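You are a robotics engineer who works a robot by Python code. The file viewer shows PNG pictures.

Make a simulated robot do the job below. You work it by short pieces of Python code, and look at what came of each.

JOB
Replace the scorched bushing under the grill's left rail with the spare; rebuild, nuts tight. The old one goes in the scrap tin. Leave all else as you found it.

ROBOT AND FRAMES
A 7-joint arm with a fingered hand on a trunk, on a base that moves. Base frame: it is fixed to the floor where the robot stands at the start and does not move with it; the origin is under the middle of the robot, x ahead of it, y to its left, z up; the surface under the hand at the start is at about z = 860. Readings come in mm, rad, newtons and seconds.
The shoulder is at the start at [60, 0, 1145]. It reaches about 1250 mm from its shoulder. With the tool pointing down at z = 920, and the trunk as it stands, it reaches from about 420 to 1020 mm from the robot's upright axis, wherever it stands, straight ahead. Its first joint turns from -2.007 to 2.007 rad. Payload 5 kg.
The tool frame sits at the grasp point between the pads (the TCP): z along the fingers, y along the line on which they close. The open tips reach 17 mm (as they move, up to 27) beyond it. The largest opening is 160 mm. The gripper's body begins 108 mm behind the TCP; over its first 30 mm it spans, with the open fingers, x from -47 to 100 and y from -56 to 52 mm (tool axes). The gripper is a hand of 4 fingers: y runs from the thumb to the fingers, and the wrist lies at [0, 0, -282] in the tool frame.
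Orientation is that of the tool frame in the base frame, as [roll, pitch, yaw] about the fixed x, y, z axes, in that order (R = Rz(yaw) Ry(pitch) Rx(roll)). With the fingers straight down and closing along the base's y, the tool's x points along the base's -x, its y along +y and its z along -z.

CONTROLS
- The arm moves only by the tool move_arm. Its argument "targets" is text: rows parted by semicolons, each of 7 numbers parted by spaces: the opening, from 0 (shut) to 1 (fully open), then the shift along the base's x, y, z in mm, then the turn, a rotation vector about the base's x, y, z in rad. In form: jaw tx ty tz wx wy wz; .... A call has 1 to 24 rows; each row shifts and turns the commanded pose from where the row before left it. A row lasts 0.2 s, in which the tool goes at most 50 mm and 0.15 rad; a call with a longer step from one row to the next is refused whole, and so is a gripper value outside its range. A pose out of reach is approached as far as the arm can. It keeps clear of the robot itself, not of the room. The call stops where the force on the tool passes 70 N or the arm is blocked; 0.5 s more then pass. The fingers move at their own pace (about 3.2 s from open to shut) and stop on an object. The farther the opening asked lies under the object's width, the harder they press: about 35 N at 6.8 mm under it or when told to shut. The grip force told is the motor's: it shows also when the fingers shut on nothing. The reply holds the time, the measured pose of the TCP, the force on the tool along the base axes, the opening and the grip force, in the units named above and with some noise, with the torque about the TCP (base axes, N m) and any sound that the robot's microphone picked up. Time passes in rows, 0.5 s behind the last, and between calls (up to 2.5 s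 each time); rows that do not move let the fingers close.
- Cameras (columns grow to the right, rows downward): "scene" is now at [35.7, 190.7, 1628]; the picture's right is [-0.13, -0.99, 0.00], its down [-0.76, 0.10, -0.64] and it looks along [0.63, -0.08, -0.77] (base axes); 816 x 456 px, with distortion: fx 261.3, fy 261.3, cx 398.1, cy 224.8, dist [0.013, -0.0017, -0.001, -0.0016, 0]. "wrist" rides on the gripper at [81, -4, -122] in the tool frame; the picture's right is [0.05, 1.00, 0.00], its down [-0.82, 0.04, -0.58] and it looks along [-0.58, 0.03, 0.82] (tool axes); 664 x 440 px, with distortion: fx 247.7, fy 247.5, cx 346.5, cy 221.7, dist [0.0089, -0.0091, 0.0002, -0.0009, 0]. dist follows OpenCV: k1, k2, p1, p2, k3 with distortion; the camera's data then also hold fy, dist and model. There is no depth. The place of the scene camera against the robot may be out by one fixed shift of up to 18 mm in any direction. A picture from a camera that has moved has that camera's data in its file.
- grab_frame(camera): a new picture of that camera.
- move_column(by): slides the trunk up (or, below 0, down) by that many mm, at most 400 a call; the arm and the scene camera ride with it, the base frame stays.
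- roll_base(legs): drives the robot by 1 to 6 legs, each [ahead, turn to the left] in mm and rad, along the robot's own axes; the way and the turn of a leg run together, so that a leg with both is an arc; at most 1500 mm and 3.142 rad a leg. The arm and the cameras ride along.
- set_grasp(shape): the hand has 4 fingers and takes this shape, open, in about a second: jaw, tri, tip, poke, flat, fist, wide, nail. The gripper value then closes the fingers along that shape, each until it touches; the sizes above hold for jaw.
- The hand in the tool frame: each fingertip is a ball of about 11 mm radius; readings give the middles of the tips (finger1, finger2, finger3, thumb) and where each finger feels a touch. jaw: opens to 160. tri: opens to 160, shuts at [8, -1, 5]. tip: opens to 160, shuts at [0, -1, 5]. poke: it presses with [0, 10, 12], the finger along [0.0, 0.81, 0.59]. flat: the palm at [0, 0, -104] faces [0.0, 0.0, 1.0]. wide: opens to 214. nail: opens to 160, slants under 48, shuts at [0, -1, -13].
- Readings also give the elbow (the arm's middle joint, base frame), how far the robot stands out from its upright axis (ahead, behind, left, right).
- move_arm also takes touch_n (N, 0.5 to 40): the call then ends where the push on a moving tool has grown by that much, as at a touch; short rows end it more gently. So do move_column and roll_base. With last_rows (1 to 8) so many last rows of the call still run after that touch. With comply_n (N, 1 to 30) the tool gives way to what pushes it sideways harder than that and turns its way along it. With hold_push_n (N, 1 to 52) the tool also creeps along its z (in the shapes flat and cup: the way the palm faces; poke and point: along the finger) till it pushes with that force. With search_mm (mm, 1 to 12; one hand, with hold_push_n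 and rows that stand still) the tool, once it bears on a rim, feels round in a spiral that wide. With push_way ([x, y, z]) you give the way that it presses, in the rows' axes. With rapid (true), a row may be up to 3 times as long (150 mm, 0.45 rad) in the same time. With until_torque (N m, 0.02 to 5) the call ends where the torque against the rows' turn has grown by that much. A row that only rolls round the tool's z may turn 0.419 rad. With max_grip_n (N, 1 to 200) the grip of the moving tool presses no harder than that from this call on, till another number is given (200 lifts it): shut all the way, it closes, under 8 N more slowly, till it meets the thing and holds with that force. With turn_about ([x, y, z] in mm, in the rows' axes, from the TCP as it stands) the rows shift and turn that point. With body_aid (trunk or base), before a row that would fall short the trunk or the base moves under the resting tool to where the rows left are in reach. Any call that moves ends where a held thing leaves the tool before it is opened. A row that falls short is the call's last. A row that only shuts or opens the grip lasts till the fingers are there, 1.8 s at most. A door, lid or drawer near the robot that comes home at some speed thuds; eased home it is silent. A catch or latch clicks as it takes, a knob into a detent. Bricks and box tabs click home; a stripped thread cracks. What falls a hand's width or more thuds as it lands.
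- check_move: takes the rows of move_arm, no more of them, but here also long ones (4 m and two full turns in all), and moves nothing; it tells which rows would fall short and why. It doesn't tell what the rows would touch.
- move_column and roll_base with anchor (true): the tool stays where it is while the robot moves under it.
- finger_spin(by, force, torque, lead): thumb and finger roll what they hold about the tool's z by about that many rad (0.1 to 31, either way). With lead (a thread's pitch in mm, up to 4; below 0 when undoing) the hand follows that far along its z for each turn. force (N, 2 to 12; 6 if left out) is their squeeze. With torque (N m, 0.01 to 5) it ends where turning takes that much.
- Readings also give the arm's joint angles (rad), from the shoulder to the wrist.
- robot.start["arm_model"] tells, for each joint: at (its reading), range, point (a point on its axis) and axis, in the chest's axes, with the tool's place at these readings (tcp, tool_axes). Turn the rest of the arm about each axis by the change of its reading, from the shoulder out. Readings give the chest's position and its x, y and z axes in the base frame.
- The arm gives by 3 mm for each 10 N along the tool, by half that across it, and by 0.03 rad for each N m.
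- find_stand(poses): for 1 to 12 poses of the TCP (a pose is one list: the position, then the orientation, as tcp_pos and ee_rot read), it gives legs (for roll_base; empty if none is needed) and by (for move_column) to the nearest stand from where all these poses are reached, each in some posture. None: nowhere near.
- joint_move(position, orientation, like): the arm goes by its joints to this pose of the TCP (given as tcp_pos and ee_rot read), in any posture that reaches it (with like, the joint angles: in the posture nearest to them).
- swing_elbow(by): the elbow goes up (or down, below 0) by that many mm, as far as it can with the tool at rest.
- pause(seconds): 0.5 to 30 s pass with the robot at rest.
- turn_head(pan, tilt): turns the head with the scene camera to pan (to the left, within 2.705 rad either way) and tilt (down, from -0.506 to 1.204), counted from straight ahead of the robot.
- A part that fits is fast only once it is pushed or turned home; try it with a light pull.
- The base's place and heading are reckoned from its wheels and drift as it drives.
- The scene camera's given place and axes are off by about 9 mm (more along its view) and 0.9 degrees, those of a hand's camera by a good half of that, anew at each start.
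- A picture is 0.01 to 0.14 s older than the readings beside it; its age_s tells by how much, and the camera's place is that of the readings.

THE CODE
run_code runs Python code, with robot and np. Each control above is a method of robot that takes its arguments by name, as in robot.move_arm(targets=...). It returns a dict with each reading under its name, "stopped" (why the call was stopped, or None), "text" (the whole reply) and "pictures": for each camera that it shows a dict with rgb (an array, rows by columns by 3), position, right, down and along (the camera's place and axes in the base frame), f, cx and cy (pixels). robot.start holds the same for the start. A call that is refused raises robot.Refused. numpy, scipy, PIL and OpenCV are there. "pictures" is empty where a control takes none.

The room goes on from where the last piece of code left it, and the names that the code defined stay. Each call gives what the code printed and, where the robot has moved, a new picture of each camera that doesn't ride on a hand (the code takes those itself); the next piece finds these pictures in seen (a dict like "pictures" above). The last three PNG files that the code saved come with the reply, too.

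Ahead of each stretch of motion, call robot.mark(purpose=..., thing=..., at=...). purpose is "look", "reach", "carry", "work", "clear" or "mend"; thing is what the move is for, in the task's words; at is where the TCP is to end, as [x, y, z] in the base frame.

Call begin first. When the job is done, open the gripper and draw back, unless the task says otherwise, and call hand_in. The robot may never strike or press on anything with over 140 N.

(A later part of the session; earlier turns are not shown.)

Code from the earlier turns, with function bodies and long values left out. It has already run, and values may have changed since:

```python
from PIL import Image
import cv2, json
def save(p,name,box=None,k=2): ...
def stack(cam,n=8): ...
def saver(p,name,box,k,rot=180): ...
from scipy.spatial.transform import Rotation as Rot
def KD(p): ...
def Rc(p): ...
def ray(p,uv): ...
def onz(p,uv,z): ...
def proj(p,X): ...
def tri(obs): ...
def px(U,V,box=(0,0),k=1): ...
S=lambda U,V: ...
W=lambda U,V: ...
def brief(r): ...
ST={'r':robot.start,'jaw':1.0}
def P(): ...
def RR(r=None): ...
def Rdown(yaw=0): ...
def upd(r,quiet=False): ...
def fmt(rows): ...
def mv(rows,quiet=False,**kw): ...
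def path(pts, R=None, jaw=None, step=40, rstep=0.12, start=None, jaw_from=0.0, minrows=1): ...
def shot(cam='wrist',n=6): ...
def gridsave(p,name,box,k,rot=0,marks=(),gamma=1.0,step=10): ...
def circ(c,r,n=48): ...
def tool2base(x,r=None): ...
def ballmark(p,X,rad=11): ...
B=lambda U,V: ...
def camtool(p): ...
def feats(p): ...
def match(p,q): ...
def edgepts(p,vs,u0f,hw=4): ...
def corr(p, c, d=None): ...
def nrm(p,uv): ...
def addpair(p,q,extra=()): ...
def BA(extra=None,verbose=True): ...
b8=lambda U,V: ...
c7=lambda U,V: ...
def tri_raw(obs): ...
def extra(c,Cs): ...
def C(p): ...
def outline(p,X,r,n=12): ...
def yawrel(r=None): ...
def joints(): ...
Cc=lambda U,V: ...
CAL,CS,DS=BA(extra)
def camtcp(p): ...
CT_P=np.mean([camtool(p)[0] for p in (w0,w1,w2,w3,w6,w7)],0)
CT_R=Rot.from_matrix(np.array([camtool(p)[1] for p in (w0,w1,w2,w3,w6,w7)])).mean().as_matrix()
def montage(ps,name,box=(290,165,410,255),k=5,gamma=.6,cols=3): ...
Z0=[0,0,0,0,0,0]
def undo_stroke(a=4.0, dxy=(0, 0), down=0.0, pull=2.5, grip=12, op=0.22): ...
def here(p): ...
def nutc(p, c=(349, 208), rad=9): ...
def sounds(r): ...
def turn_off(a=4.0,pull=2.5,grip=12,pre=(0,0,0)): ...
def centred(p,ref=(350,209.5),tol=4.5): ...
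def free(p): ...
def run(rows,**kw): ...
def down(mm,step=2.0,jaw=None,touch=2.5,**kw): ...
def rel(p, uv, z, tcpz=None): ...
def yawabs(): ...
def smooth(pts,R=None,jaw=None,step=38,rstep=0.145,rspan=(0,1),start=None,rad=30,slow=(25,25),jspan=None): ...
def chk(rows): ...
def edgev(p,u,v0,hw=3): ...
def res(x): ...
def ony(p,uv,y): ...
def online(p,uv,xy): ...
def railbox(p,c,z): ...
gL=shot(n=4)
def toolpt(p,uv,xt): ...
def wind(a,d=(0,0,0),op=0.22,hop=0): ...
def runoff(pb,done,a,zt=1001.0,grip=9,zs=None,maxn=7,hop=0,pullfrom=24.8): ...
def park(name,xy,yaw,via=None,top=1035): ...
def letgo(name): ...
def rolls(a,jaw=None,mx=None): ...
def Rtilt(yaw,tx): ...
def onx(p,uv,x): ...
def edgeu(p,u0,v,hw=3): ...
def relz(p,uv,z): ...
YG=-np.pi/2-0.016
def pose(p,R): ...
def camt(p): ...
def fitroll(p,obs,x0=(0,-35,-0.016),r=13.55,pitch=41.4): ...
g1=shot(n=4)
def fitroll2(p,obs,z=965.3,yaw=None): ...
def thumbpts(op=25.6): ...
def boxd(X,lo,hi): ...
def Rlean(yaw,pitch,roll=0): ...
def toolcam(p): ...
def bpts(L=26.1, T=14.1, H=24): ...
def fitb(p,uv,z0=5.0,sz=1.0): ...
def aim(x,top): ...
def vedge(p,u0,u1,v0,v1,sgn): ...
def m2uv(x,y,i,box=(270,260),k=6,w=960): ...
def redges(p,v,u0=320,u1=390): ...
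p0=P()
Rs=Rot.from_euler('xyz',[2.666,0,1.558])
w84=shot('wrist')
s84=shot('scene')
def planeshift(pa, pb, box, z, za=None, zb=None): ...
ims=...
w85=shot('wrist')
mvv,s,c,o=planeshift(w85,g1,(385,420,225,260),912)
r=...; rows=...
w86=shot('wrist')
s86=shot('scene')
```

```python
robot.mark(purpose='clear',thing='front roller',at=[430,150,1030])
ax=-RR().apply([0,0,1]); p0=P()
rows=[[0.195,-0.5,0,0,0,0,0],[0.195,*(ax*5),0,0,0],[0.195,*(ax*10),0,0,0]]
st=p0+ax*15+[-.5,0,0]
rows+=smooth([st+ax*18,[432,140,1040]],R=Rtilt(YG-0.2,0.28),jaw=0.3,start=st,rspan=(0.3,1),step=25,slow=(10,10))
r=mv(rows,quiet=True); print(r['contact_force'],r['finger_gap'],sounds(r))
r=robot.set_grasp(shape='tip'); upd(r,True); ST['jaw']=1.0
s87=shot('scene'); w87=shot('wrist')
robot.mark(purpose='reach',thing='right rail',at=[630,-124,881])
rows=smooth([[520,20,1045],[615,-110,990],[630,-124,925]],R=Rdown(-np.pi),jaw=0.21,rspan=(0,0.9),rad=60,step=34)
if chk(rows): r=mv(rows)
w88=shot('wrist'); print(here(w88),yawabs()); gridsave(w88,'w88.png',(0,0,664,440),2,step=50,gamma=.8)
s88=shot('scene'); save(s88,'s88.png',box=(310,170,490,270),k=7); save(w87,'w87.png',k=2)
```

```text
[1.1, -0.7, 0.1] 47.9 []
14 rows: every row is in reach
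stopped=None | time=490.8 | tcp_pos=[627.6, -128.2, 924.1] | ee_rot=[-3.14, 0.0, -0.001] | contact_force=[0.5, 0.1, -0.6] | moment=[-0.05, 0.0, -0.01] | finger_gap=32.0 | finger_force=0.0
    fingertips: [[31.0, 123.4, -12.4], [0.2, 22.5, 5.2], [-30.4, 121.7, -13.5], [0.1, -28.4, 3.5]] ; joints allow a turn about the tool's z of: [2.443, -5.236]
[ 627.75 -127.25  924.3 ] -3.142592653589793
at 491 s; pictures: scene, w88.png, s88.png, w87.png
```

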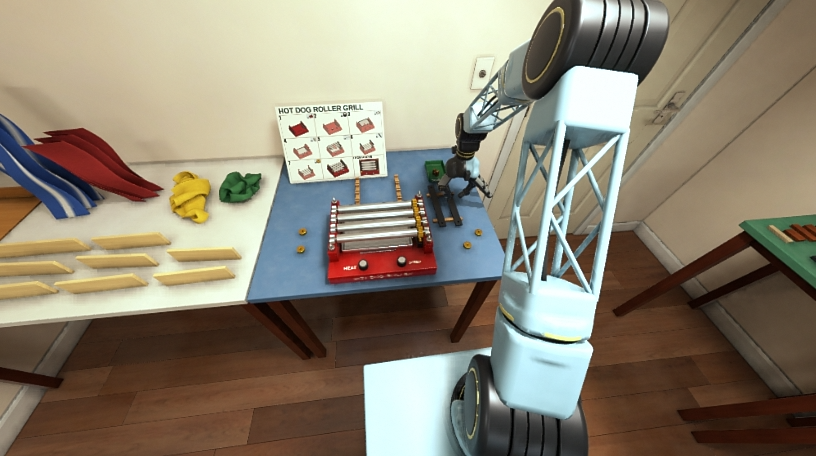

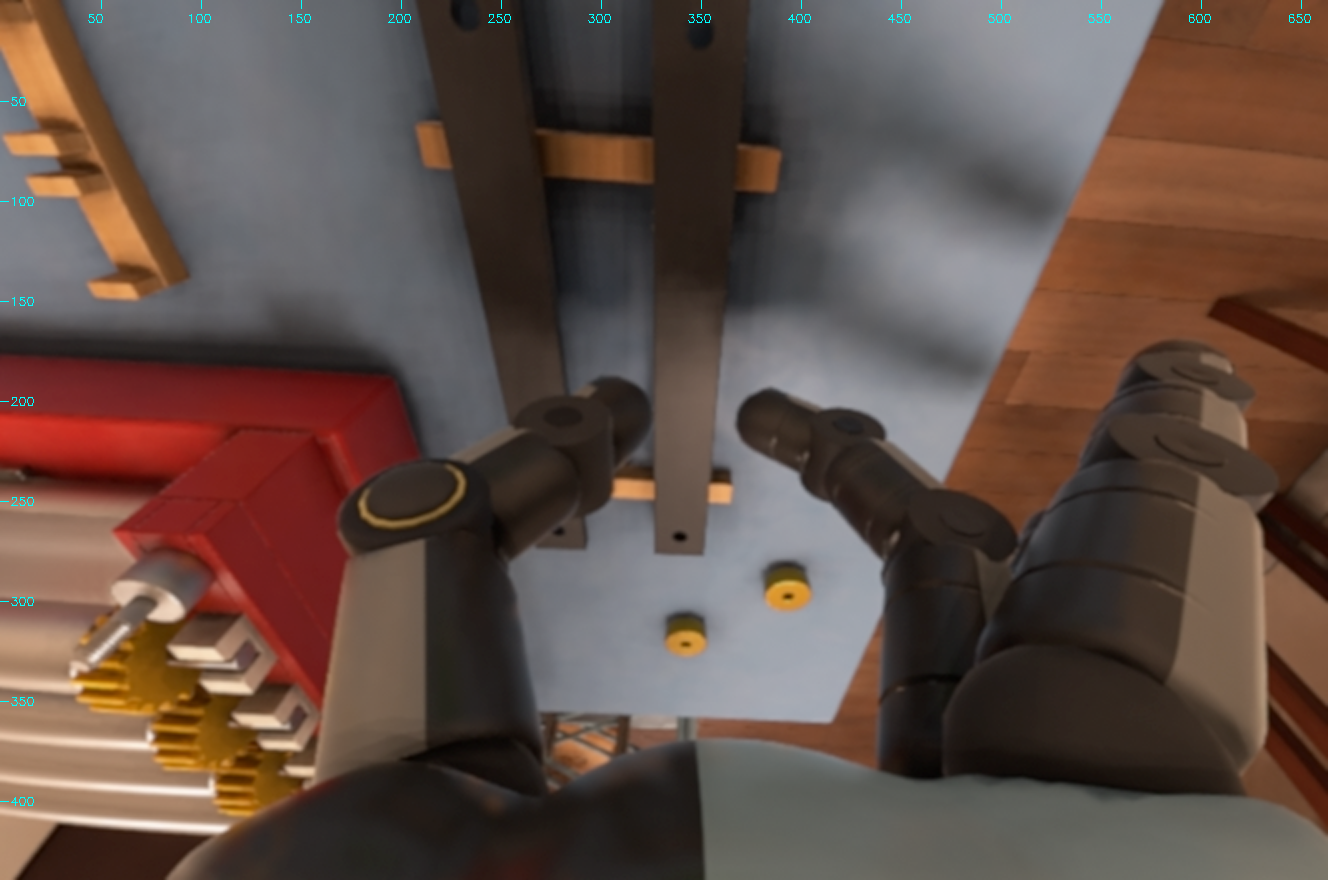

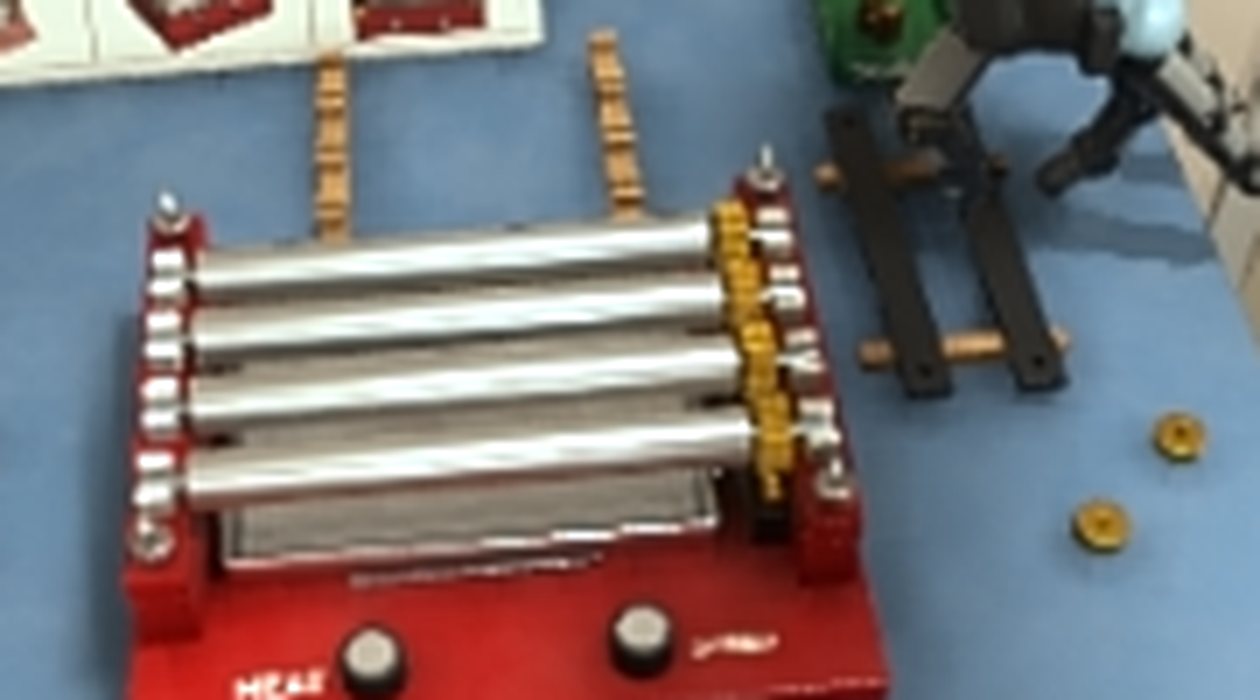

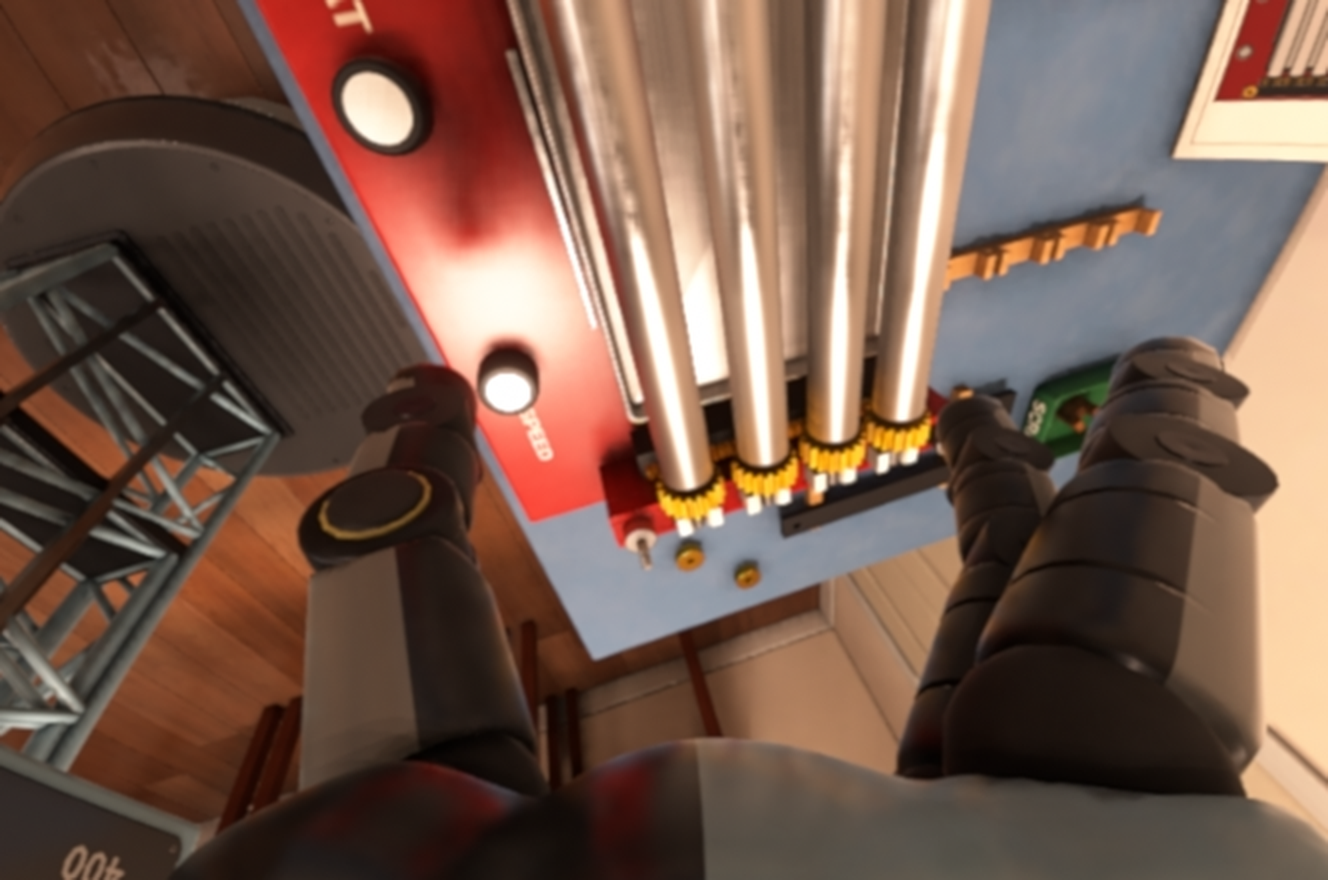

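```python
def darkc(p,c,r):
    u0,v0=int(round(c[0])),int(round(c[1])); g=p['rgb'][max(v0-r,0):v0+r+1,u0-r:u0+r+1,0].astype(float)
    bg=np.median(np.r_[g[0],g[-1],g[:,0],g[:,-1]]); w=np.clip((bg-g)/(bg-np.percentile(g,4)),0,1); w[w<0.3]=0
    V,U=np.mgrid[max(v0-r,0):v0+r+1,u0-r:u0+r+1]; return np.array([(U*w).sum(),(V*w).sum()])/w.sum()
h1=darkc(w88,(350.3,16),11); h2=darkc(w88,(339.8,268),5); print(h1,h2)
for z in (875,877,879,881):
    a,b=rel(w88,h1,z),rel(w88,h2,z); print(z,a.round(1),b.round(1),'mid',((a+b)/2).round(1),'len',np.linalg.norm(a-b).round(1),'yaw',np.arctan2(*(a-b)[[1,0]]).round(4))
print([rel(w88,uv,878).round(1) for uv in [(327.5,276),(352,276.5),(327.5,30),(373,30)]])
montage([w88],'m.png',box=(315,0,385,40),k=10,gamma=.5); montage([w88],'m2.png',box=(315,250,365,285),k=12,gamma=.6)
print(gL['r']['text'][:420])
```

```text
[349.94610092  16.62012615] [339.4575776  267.93402313]
875 [ 97.    5.1 -49.3] [-99.5   4.6 -49.3] mid [ -1.2   4.9 -49.3] len 196.6 yaw 0.0026
877 [ 96.9   5.1 -47.3] [-97.4   4.6 -47.3] mid [ -0.3   4.8 -47.3] len 194.3 yaw 0.0026
879 [ 96.8   5.1 -45.3] [-95.4   4.6 -45.3] mid [  0.7   4.8 -45.3] len 192.1 yaw 0.0026
881 [ 96.6   5.1 -43.3] [-93.3   4.6 -43.3] mid [  1.7   4.8 -43.3] len 189.9 yaw 0.0026
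[array([-108.8,   16.4,  -46.3]), array([-108.1,   -8.6,  -46.3]), array([ 90.5,  17.2, -46.3]), array([ 91.7,  -8. , -46.3])]
time: 196.6
tcp_pos: [503.0, 323.7, 980.5]
ee_rot: [-3.127, 0.0, 3.118]
contact_force: [-0.7, -1.4, 1.4]
mean force: [-0.45, -2.21, 1.46]
moment: [-0.04, 0.03, -0.02]
finger_gap: 20.7
finger_force: 20.1
shape: tip
fingertips: [[30.6, 104.8, -0.7], [0.0, 19.4, 6.2], [-29.8, 105.1, 0.2], [0.0, -23.1, 4.3]]
touch: [-, [0.4, 12.2, 5.9], -, [0.2, -16.3, 5.0]]
joint angles: [0.204, 0.641, 1.065, 2.08, -0.757, 0.885, -0.237
at 491 s; pictures: m.png, m2.png
```

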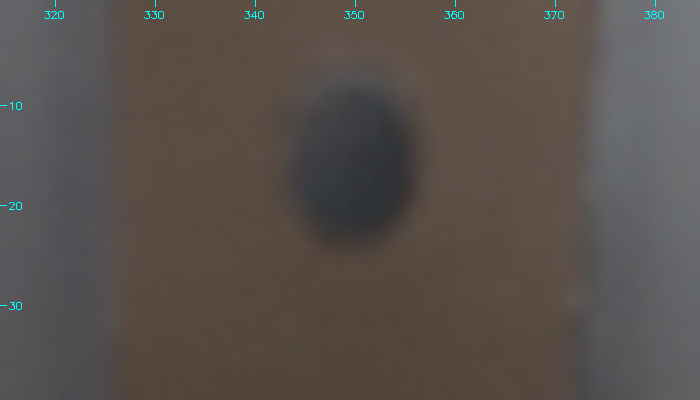

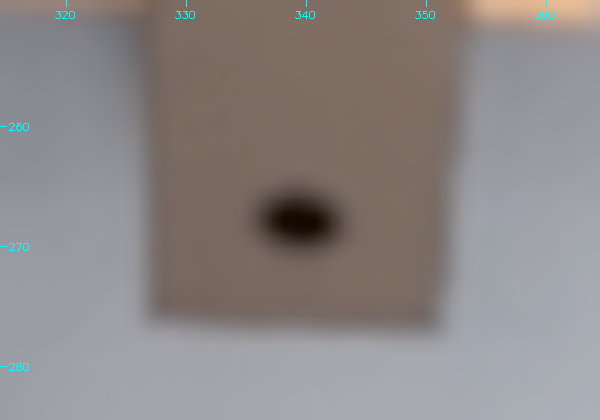

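```python
rows=[[0.21,-0.6,1.5,-10,0,0,0.002],[0.21,-0.6,1.2,-13,0,0,0.002],[0.21,0,0,-10,0,0,0],[0.21,0,0,-6,0,0,0],[0.21,0,0,-3,0,0,0]]
r=mv(rows,touch_n=3)
w89=shot('wrist'); print(here(w89),yawabs()); gridsave(w89,'w89.png',(200,0,480,340),3,step=20,gamma=.6)
```

```text
stopped=None | time=493.1 | tcp_pos=[628.1, -122.9, 883.3] | ee_rot=[-3.14, -0.001, 0.0] | contact_force=[0.6, -0.4, -0.3] | moment=[-0.01, 0.03, 0.01] | finger_gap=34.1 | finger_force=0.1
    fingertips: [[29.8, 124.6, -16.2], [-0.3, 27.0, 6.0], [-30.0, 124.7, -14.8], [0.1, -30.3, 4.1]] ; joints allow a turn about the tool's z of: [2.443, -5.236]
[ 628.   -122.25  883.8 ] -3.141592653589793
at 493 s; pictures: scene, w89.png
```

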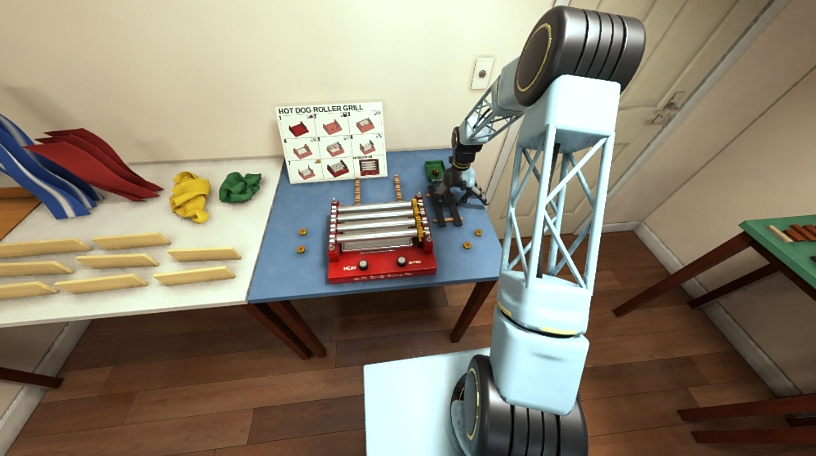

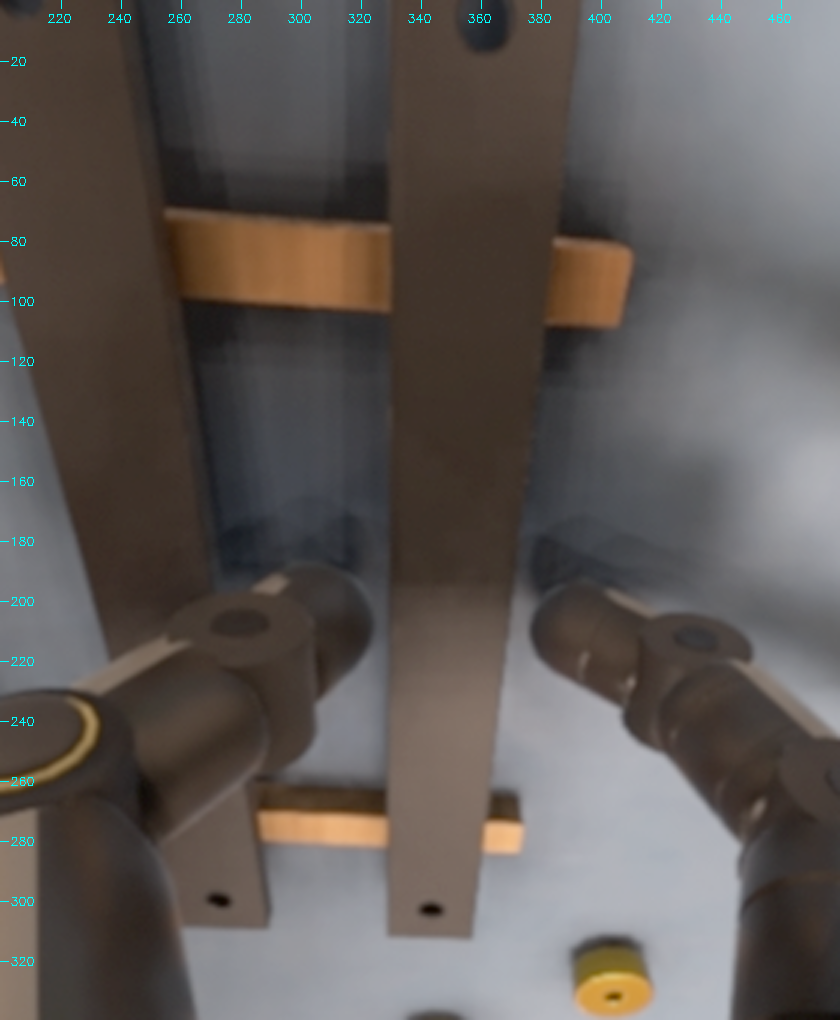

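```python
h2=darkc(w89,(343.5,303),6); print(h2)
for z in (875,877,879):
    a=rel(w89,(360.8,17.8),z)+[3.7,0,0]; b=rel(w89,h2,z); print(z,a.round(1),b.round(1),'mid',((a+b)/2).round(1),'len',np.linalg.norm(a-b).round(1),'w',(rel(w89,(330,60),z)-rel(w89,(386.3,60),z)).round(1))
montage([w89],'m.png',box=(320,0,400,40),k=10,gamma=.5)
```

```text
[343.18840938 302.77457648]
875 [97.7  0.4 -8.8] [-1.004e+02 -1.000e-01 -8.800e+00] mid [-1.3  0.1 -8.8] len 198.1 w [-1.3 25.9  0. ]
877 [97.6  0.4 -6.8] [-97.7  -0.   -6.8] mid [-0.1  0.2 -6.8] len 195.3 w [-1.3 25.5  0. ]
879 [97.4  0.5 -4.8] [-95.    0.   -4.8] mid [ 1.2  0.3 -4.8] len 192.4 w [-1.3 25.1  0. ]
at 493 s; pictures: m.png
```

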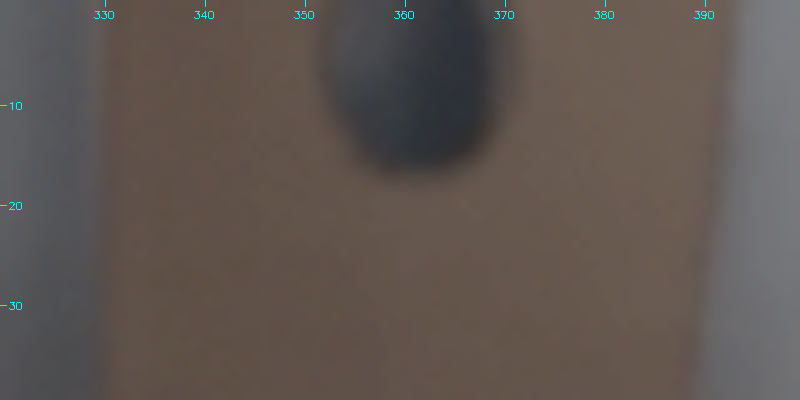

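```python
robot.mark(purpose='carry',thing='right rail',at=[497.4,22,995])
rows=[[0.21,0,-0.3,-3,0,0,0],[0,*Z0],[0,*Z0],[0,0,0,4,0,0,0],[0,0,0,9,0,0,0],[0,0,0,14,0,0,0]]
r=mv(rows,max_grip_n=20); print(sounds(r))
w90=shot('wrist'); print(here(w90),yawabs()); gridsave(w90,'w90.png',(200,0,480,340),3,step=20,gamma=.6)
s90=shot('scene'); save(s90,'s90.png',box=(400,150,510,260),k=8)
```

```text
stopped=None | time=495.6 | tcp_pos=[627.7, -122.0, 907.9] | ee_rot=[3.141, -0.002, 0.0] | contact_force=[0.7, -1.1, -0.6] | moment=[0.04, -0.01, 0.03] | finger_gap=23.0 | finger_force=20.2
    fingertips: [[30.8, 95.3, 5.1], [0.0, 20.7, 5.6], [-29.5, 104.4, 0.2], [0.2, -21.7, 3.1]] ; touch: [-, [-0.1, 14.1, 4.8], -, [-0.4, -13.0, 4.1]] ; joints allow a turn about the tool's z of: [2.443, -5.236]
[]
[ 627.35 -121.8   907.75] -3.141592653589793
at 496 s; pictures: scene, w90.png, s90.png
```

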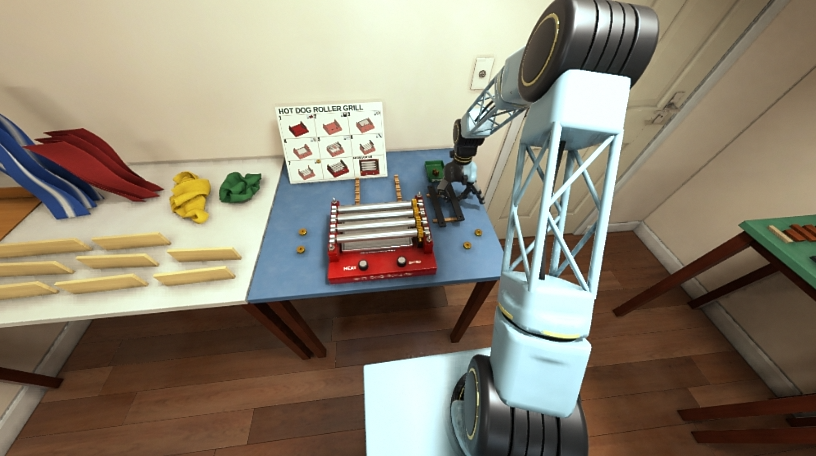

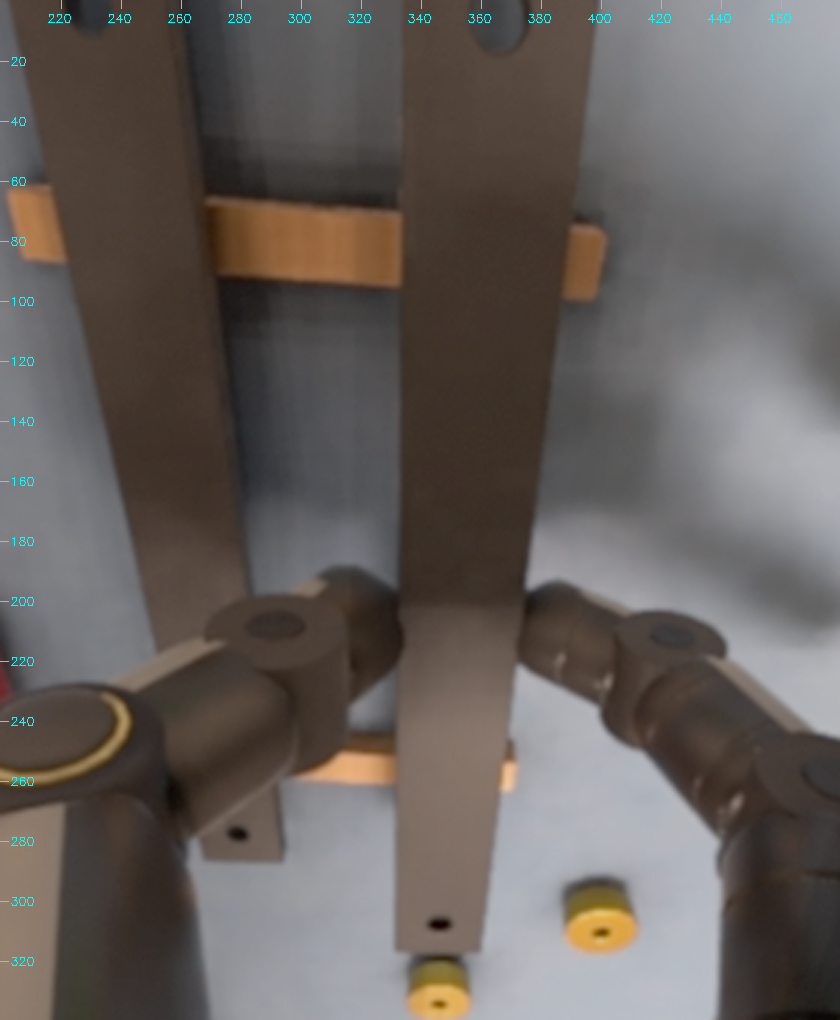

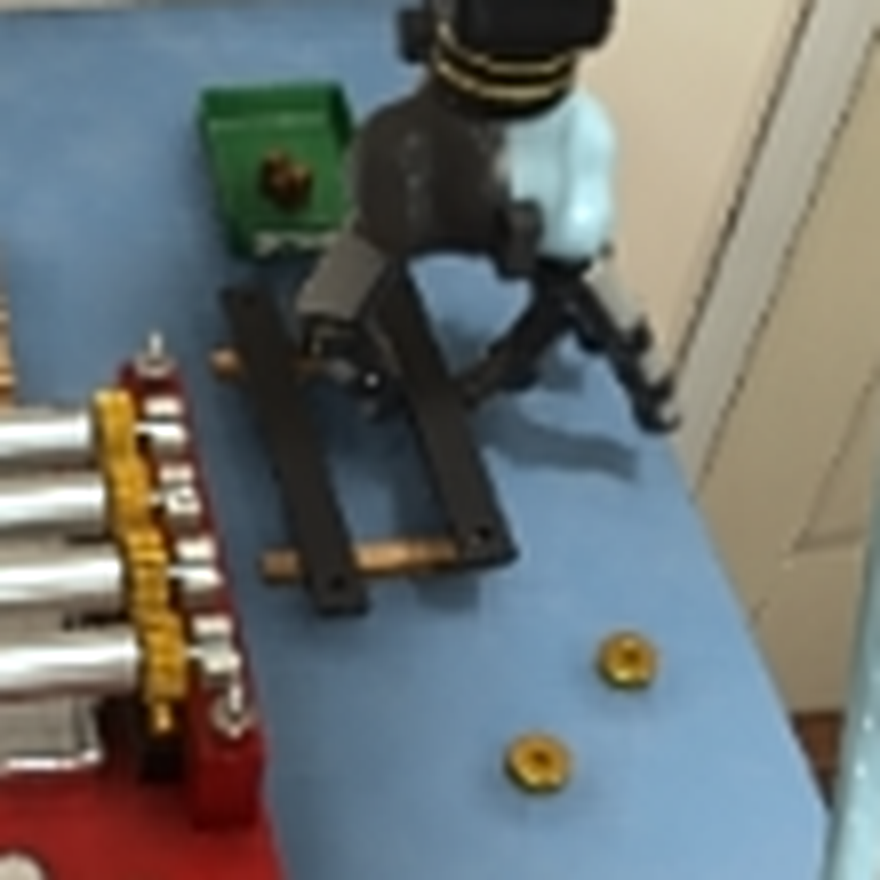

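```python
rows=smooth([[612,-112,985],[520,-40,1026],[497.6,-4,1018]],R=Rdown(-np.pi-0.0153),rad=50,step=36)
if chk(rows): r=mv(rows); print(sounds(r))
w91=shot('wrist',8); print(here(w91),yawabs()); gridsave(w91,'w91.png',(200,0,480,340),3,step=20,gamma=.7)
montage([w91],'m.png',box=(260,0,410,50),k=8,gamma=.6); montage([w91],'m2.png',box=(290,240,380,325),k=10,gamma=.7)
```

```text
9 rows: every row is in reach
stopped=None | time=497.9 | tcp_pos=[499.0, -4.3, 1018.0] | ee_rot=[3.142, 0.002, -0.011] | contact_force=[0.7, -0.4, -0.7] | moment=[0.0, 0.03, 0.01] | finger_gap=23.0 | finger_force=19.8
    fingertips: [[29.9, 94.1, 3.8], [0.0, 20.7, 5.6], [-29.5, 94.6, 3.9], [0.2, -21.7, 3.1]] ; touch: [-, [-0.4, 14.1, 5.2], -, [0.2, -12.1, 4.0]] ; joints allow a turn about the tool's z of: [2.443, -5.585]
[]
[ 498.9   -4.2 1017.8] -3.152592653589793
at 498 s; pictures: scene, w91.png, m.png, m2.png
```

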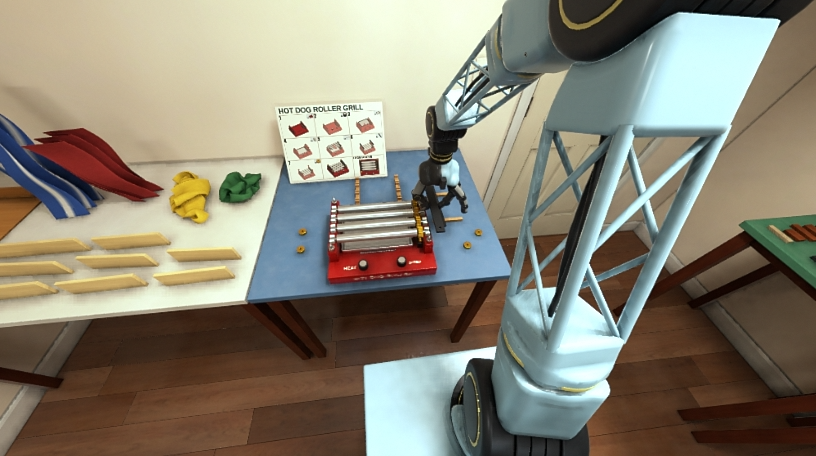

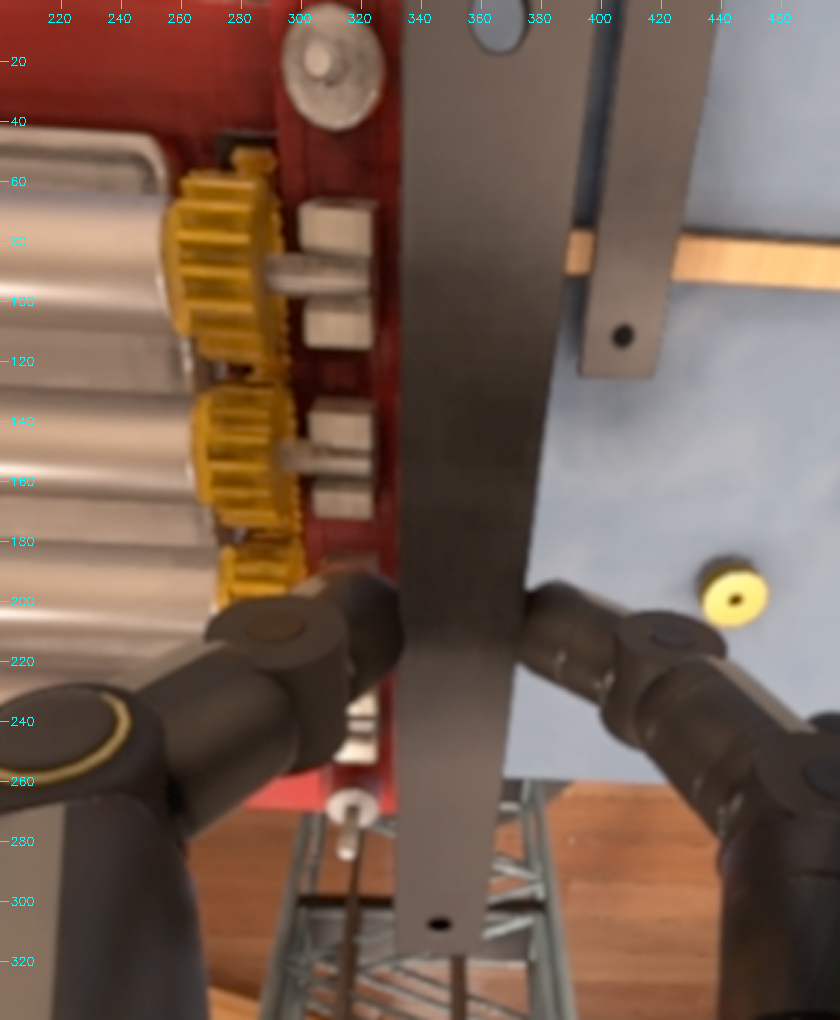

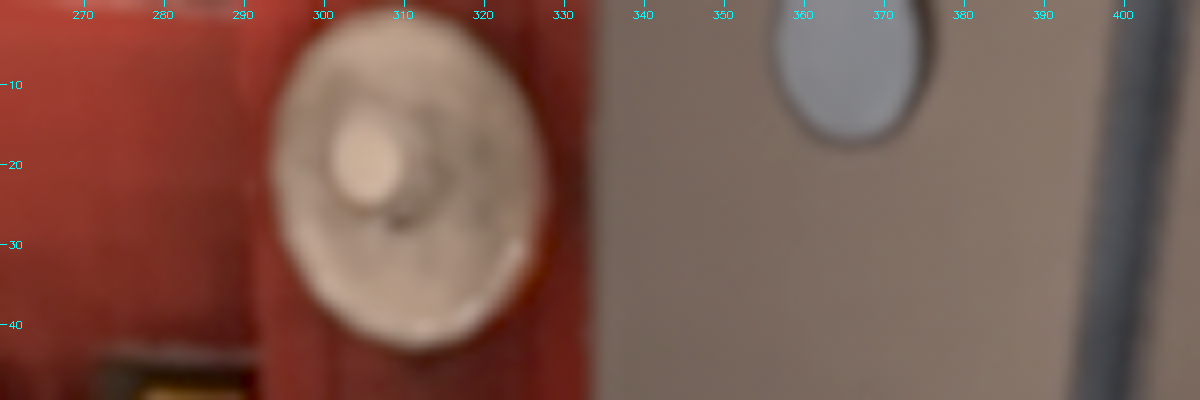

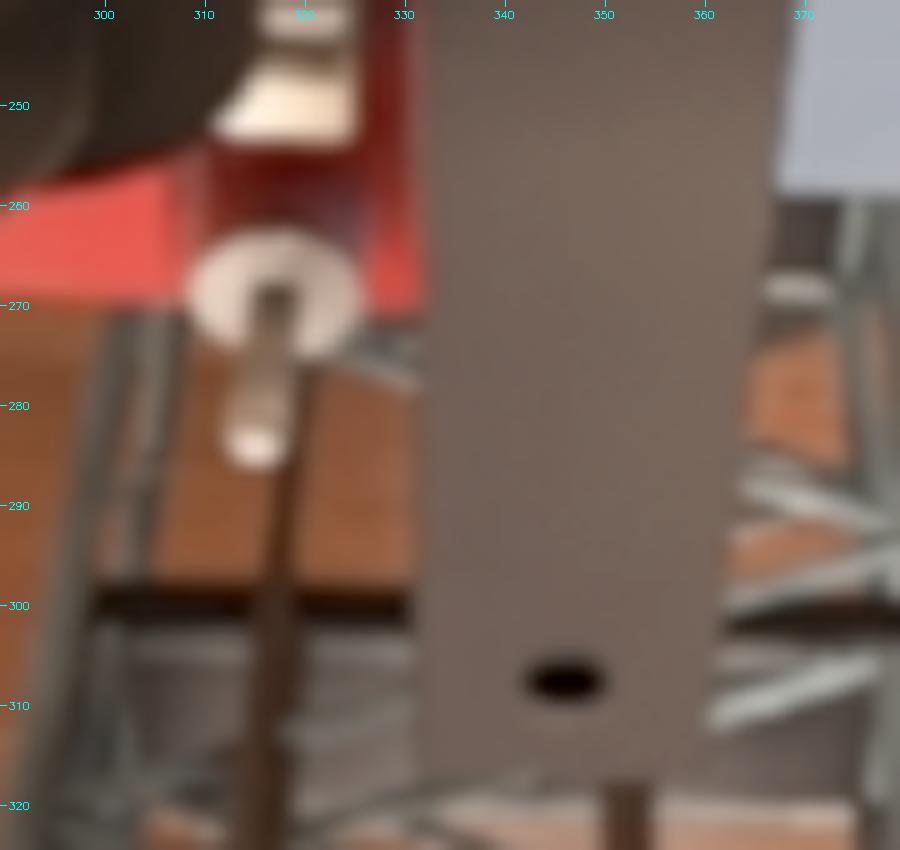

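```python
def uedge(p,v0,v1,u0,u1):
    g=p['rgb'][v0:v1+1,u0:u1+1].astype(float).mean(0); d=np.diff(g,axis=0); m=np.linalg.norm(d,axis=1); i=int(np.argmax(m)); dirn=d[i]/m[i]; s=np.clip(d@dirn,0,None)
    lo,hi=max(i-2,0),min(i+3,len(s)); return u0+.5+(np.arange(lo,hi)*s[lo:hi]).sum()/s[lo:hi].sum()
def railedges(p,vs,guess):
    out=[]
    for v in vs:
        l=np.interp(v,guess[0],guess[1]); r_=np.interp(v,guess[0],guess[2])
        out.append((v,uedge(p,v-2,v+2,int(l)-4,int(l)+5),uedge(p,v-2,v+2,int(r_)-4,int(r_)+5)))
    return np.array(out)
def widths(p,E,zt):
    q=toolcam(p); o=[]
    for v,l,r_ in E:
        a,b=onz(q,(l,v),zt),onz(q,(r_,v),zt); o.append([(a[0]+b[0])/2,(a[1]+b[1])/2,b[1]-a[1]])
    return np.array(o)
vs=[10,30,50,88,130,160,180,240,255,275,290,305]
for nm,p,g,zt in [('w89',w89,([0,310],[330,329.3],[393,357.3]),6.8),('w90',w90,([0,316],[334,331],[399,360.4]),3),('w91',w91,([0,316],[334,331],[399,360.4]),3)]:
    E=railedges(p,vs,g); W=widths(p,E,zt); print(nm); print(W.T.round(1))
for z in (969,971.5,974):
    a,b=rel(w91,(310.7,21.8),z),rel(w91,(317.2,269),z); print('boss',z,a.round(1),b.round(1),np.linalg.norm(a-b).round(1),np.arctan2(*(a-b)[[1,0]]).round(4))
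for z in (988,990,992,994):
    a,b=rel(w91,(305.5,19.3),z),rel(w91,(315.2,284.3),z); print('tip',z,a.round(1),b.round(1),np.linalg.norm(a-b).round(1),np.arctan2(*(a-b)[[1,0]]).round(4))
for zt in (1,3,5):
    z=here(w91)[2]-zt; a,b=rel(w91,(365.5,18.2),z)+[4,0,0],rel(w91,(346,307.6),z); print('holes',zt,a.round(1),b.round(1),np.linalg.norm(a-b).round(1),np.arctan2(*(a-b)[[1,0]]).round(4))
```

```text
w89
[[ 9.640e+01  8.980e+01  8.270e+01  6.780e+01  4.810e+01  3.170e+01
   1.920e+01 -2.710e+01 -4.140e+01 -6.280e+01 -8.080e+01 -1.009e+02]
 [-4.000e-01 -2.000e-01 -5.000e-01  3.000e-01 -2.000e-01 -2.000e-01
  -3.000e-01 -6.000e-01  6.000e-01 -2.000e-01 -4.000e-01  1.000e-01]
 [ 2.610e+01  2.580e+01  2.690e+01  2.680e+01  2.580e+01  2.610e+01
   2.560e+01  2.720e+01  2.550e+01  2.590e+01  2.660e+01  2.580e+01]]
w90
[[ 96.2  89.8  82.9  68.3  49.3  33.3  21.2 -23.8 -37.8 -58.5 -76.  -95.5]
 [  1.3   1.4   1.4   1.6   1.6   1.8   1.7   2.4   1.    2.3   2.4   2.5]
 [ 26.   26.   26.   25.8  25.7  25.6  25.7  25.6  27.9  26.   25.9  25.9]]
w91
[[ 96.2  89.8  82.9  68.3  49.3  33.2  21.2 -23.8 -37.7 -58.5 -76.  -95.5]
 [  1.3   1.4   1.4   1.4   1.6   1.3   1.9   1.5   1.8   2.4   2.6   2.3]
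 [ 25.4  25.6  25.4  25.9  25.7  26.5  25.4  27.   26.7  26.6  26.8  26.5]]
boss 969 [ 94.1  25.4 -48.8] [-101.4   28.3  -48.8] 195.5 -0.0149
boss 971.5 [ 93.9  25.1 -46.3] [-98.7  27.9 -46.3] 192.7 -0.0149
boss 974 [ 93.8  24.8 -43.8] [-96.1  27.6 -43.8] 189.9 -0.0149
tip 988 [ 93.9  25.6 -29.8] [-102.2   28.2  -29.8] 196.1 -0.0135
tip 990 [ 93.8  25.3 -27.8] [-99.8  27.9 -27.8] 193.6 -0.0135
tip 992 [ 93.7  25.  -25.8] [-97.4  27.6 -25.8] 191.1 -0.0135
tip 994 [ 93.6  24.7 -23.8] [-95.   27.3 -23.8] 188.6 -0.0135
holes 1 [97.4 -2.5 -1. ] [-96.4  -1.2  -1. ] 193.8 -0.0066
holes 3 [97.5 -2.6 -3. ] [-99.2  -1.3  -3. ] 196.8 -0.0066
holes 5 [97.7 -2.7 -5. ] [-102.    -1.4   -5. ] 199.7 -0.0066
at 498 s; pictures: none, as the robot has not moved
```

```python
rows=[[0,-0.8,7,-1.5,0,0,-0.002],[0,-1.2,12,-4,0,0,-0.003],[0,-0.8,7.5,-5,0,0,-0.003],[0,0,1.8,-4.5,0,0,0]]
r=mv(rows,touch_n=3)
w92=shot('wrist',8); print(here(w92),yawabs()); gridsave(w92,'w92.png',(200,0,480,340),3,step=20,gamma=.7)
montage([w92],'m.png',box=(300,0,420,50),k=10,gamma=.6)
s92=shot('scene',10); save(s92,'s92.png',box=(400,185,460,265),k=12)
```

```text
stopped=None | time=499.7 | tcp_pos=[492.7, 24.1, 1001.7] | ee_rot=[-3.141, 0.004, -0.019] | contact_force=[-0.5, 0.1, -0.7] | moment=[0.03, 0.03, -0.03] | finger_gap=22.5 | finger_force=19.0
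    fingertips: [[29.9, 94.1, 3.8], [0.5, 21.1, 4.6], [-29.5, 94.6, 3.9], [0.6, -22.0, 3.7]] ; touch: [-, [-0.4, 12.7, 5.1], -, [0.6, -13.0, 4.2]] ; joints allow a turn about the tool's z of: [2.443, -5.585]
[ 492.75   24.4  1001.7 ] -3.160592653589793
at 500 s; pictures: scene, w92.png, m.png, s92.png
```

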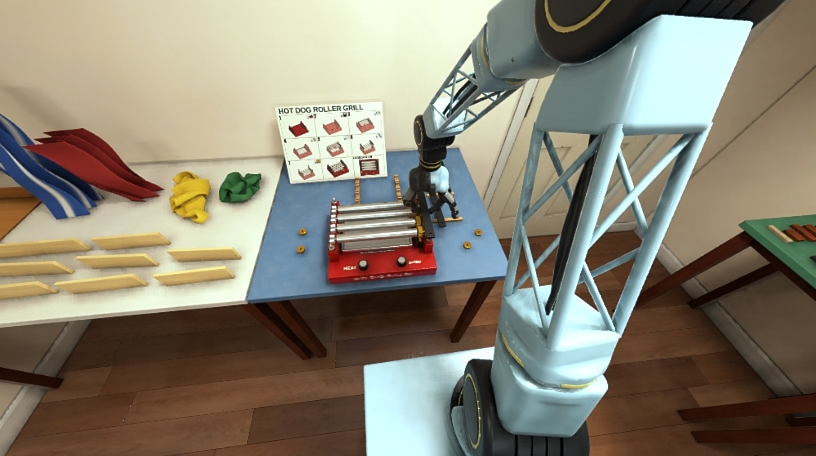

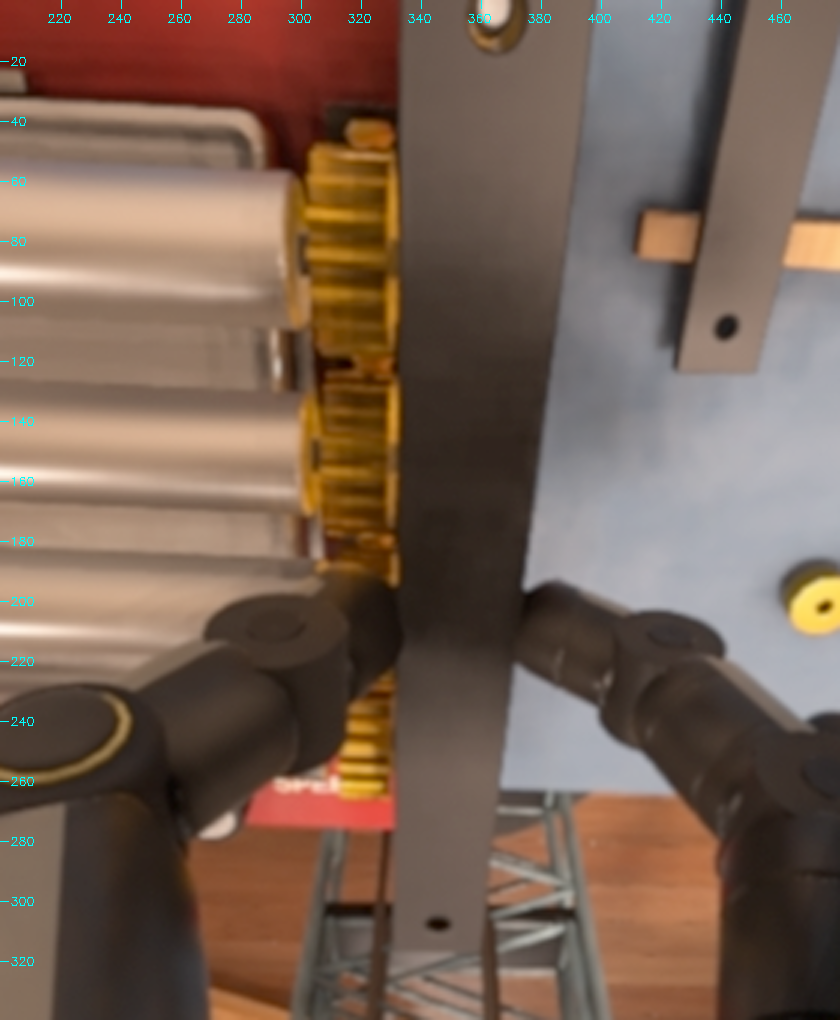

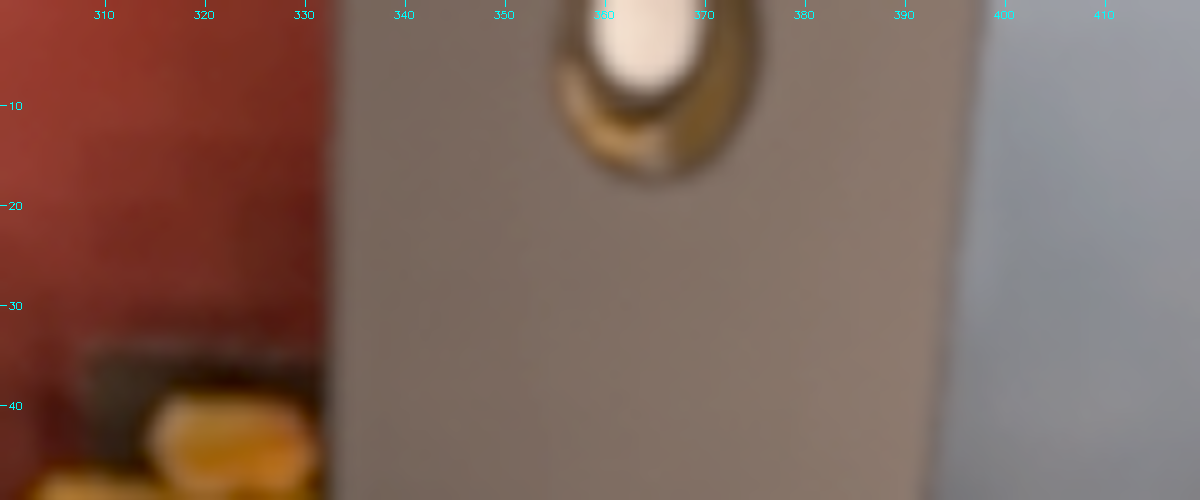

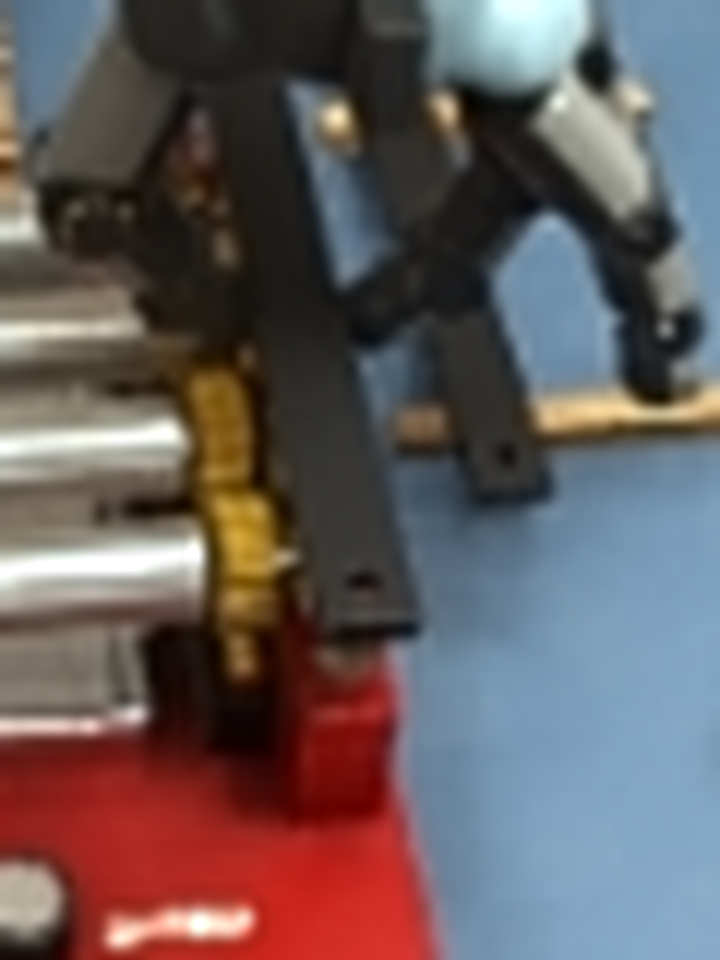

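```python
z=here(w92)[2]-2.3
a,b=rel(w92,(365.0,18.0),z)+[4,0,0],rel(w92,darkc(w92,(346,307.5),6),z); print('holes',a.round(1),b.round(1),np.arctan2(*(a-b)[[1,0]]).round(4))
t=rel(w92,(364.2,8.8),988.5)+[2.4,0,0]; print('tip',t.round(1),'move',(t-a).round(1))
def rollerdir(p,us,vg,z,sgn):
    pts=[]
    for u in us:
        v=np.interp(u,*vg); g=p['rgb'][int(v)-5:int(v)+6,u-2:u+3].astype(float).mean(1); d=np.linalg.norm(np.diff(g,axis=0),axis=1); i=int(np.argmax(d)); lo,hi=max(i-2,0),min(i+3,len(d))
        pts.append(rel(p,(u,int(v)-5+.5+(np.arange(lo,hi)*d[lo:hi]).sum()/d[lo:hi].sum()),z))
    pts=np.array(pts); k=np.polyfit(pts[:,1],pts[:,0],1); return k.round(4),np.abs(np.polyval(k,pts[:,1])-pts[:,0]).max().round(2)
save(w91,'a.png',k=1.5); save(w92,'b.png',k=1.5)
```

```text
holes [97.5 -2.9 -2.3] [-98.2  -0.4  -2.3] -0.0128
tip [ 99.8  -2.9 -13.2] move [  2.2   0.  -10.9]
at 500 s; pictures: a.png, b.png
```

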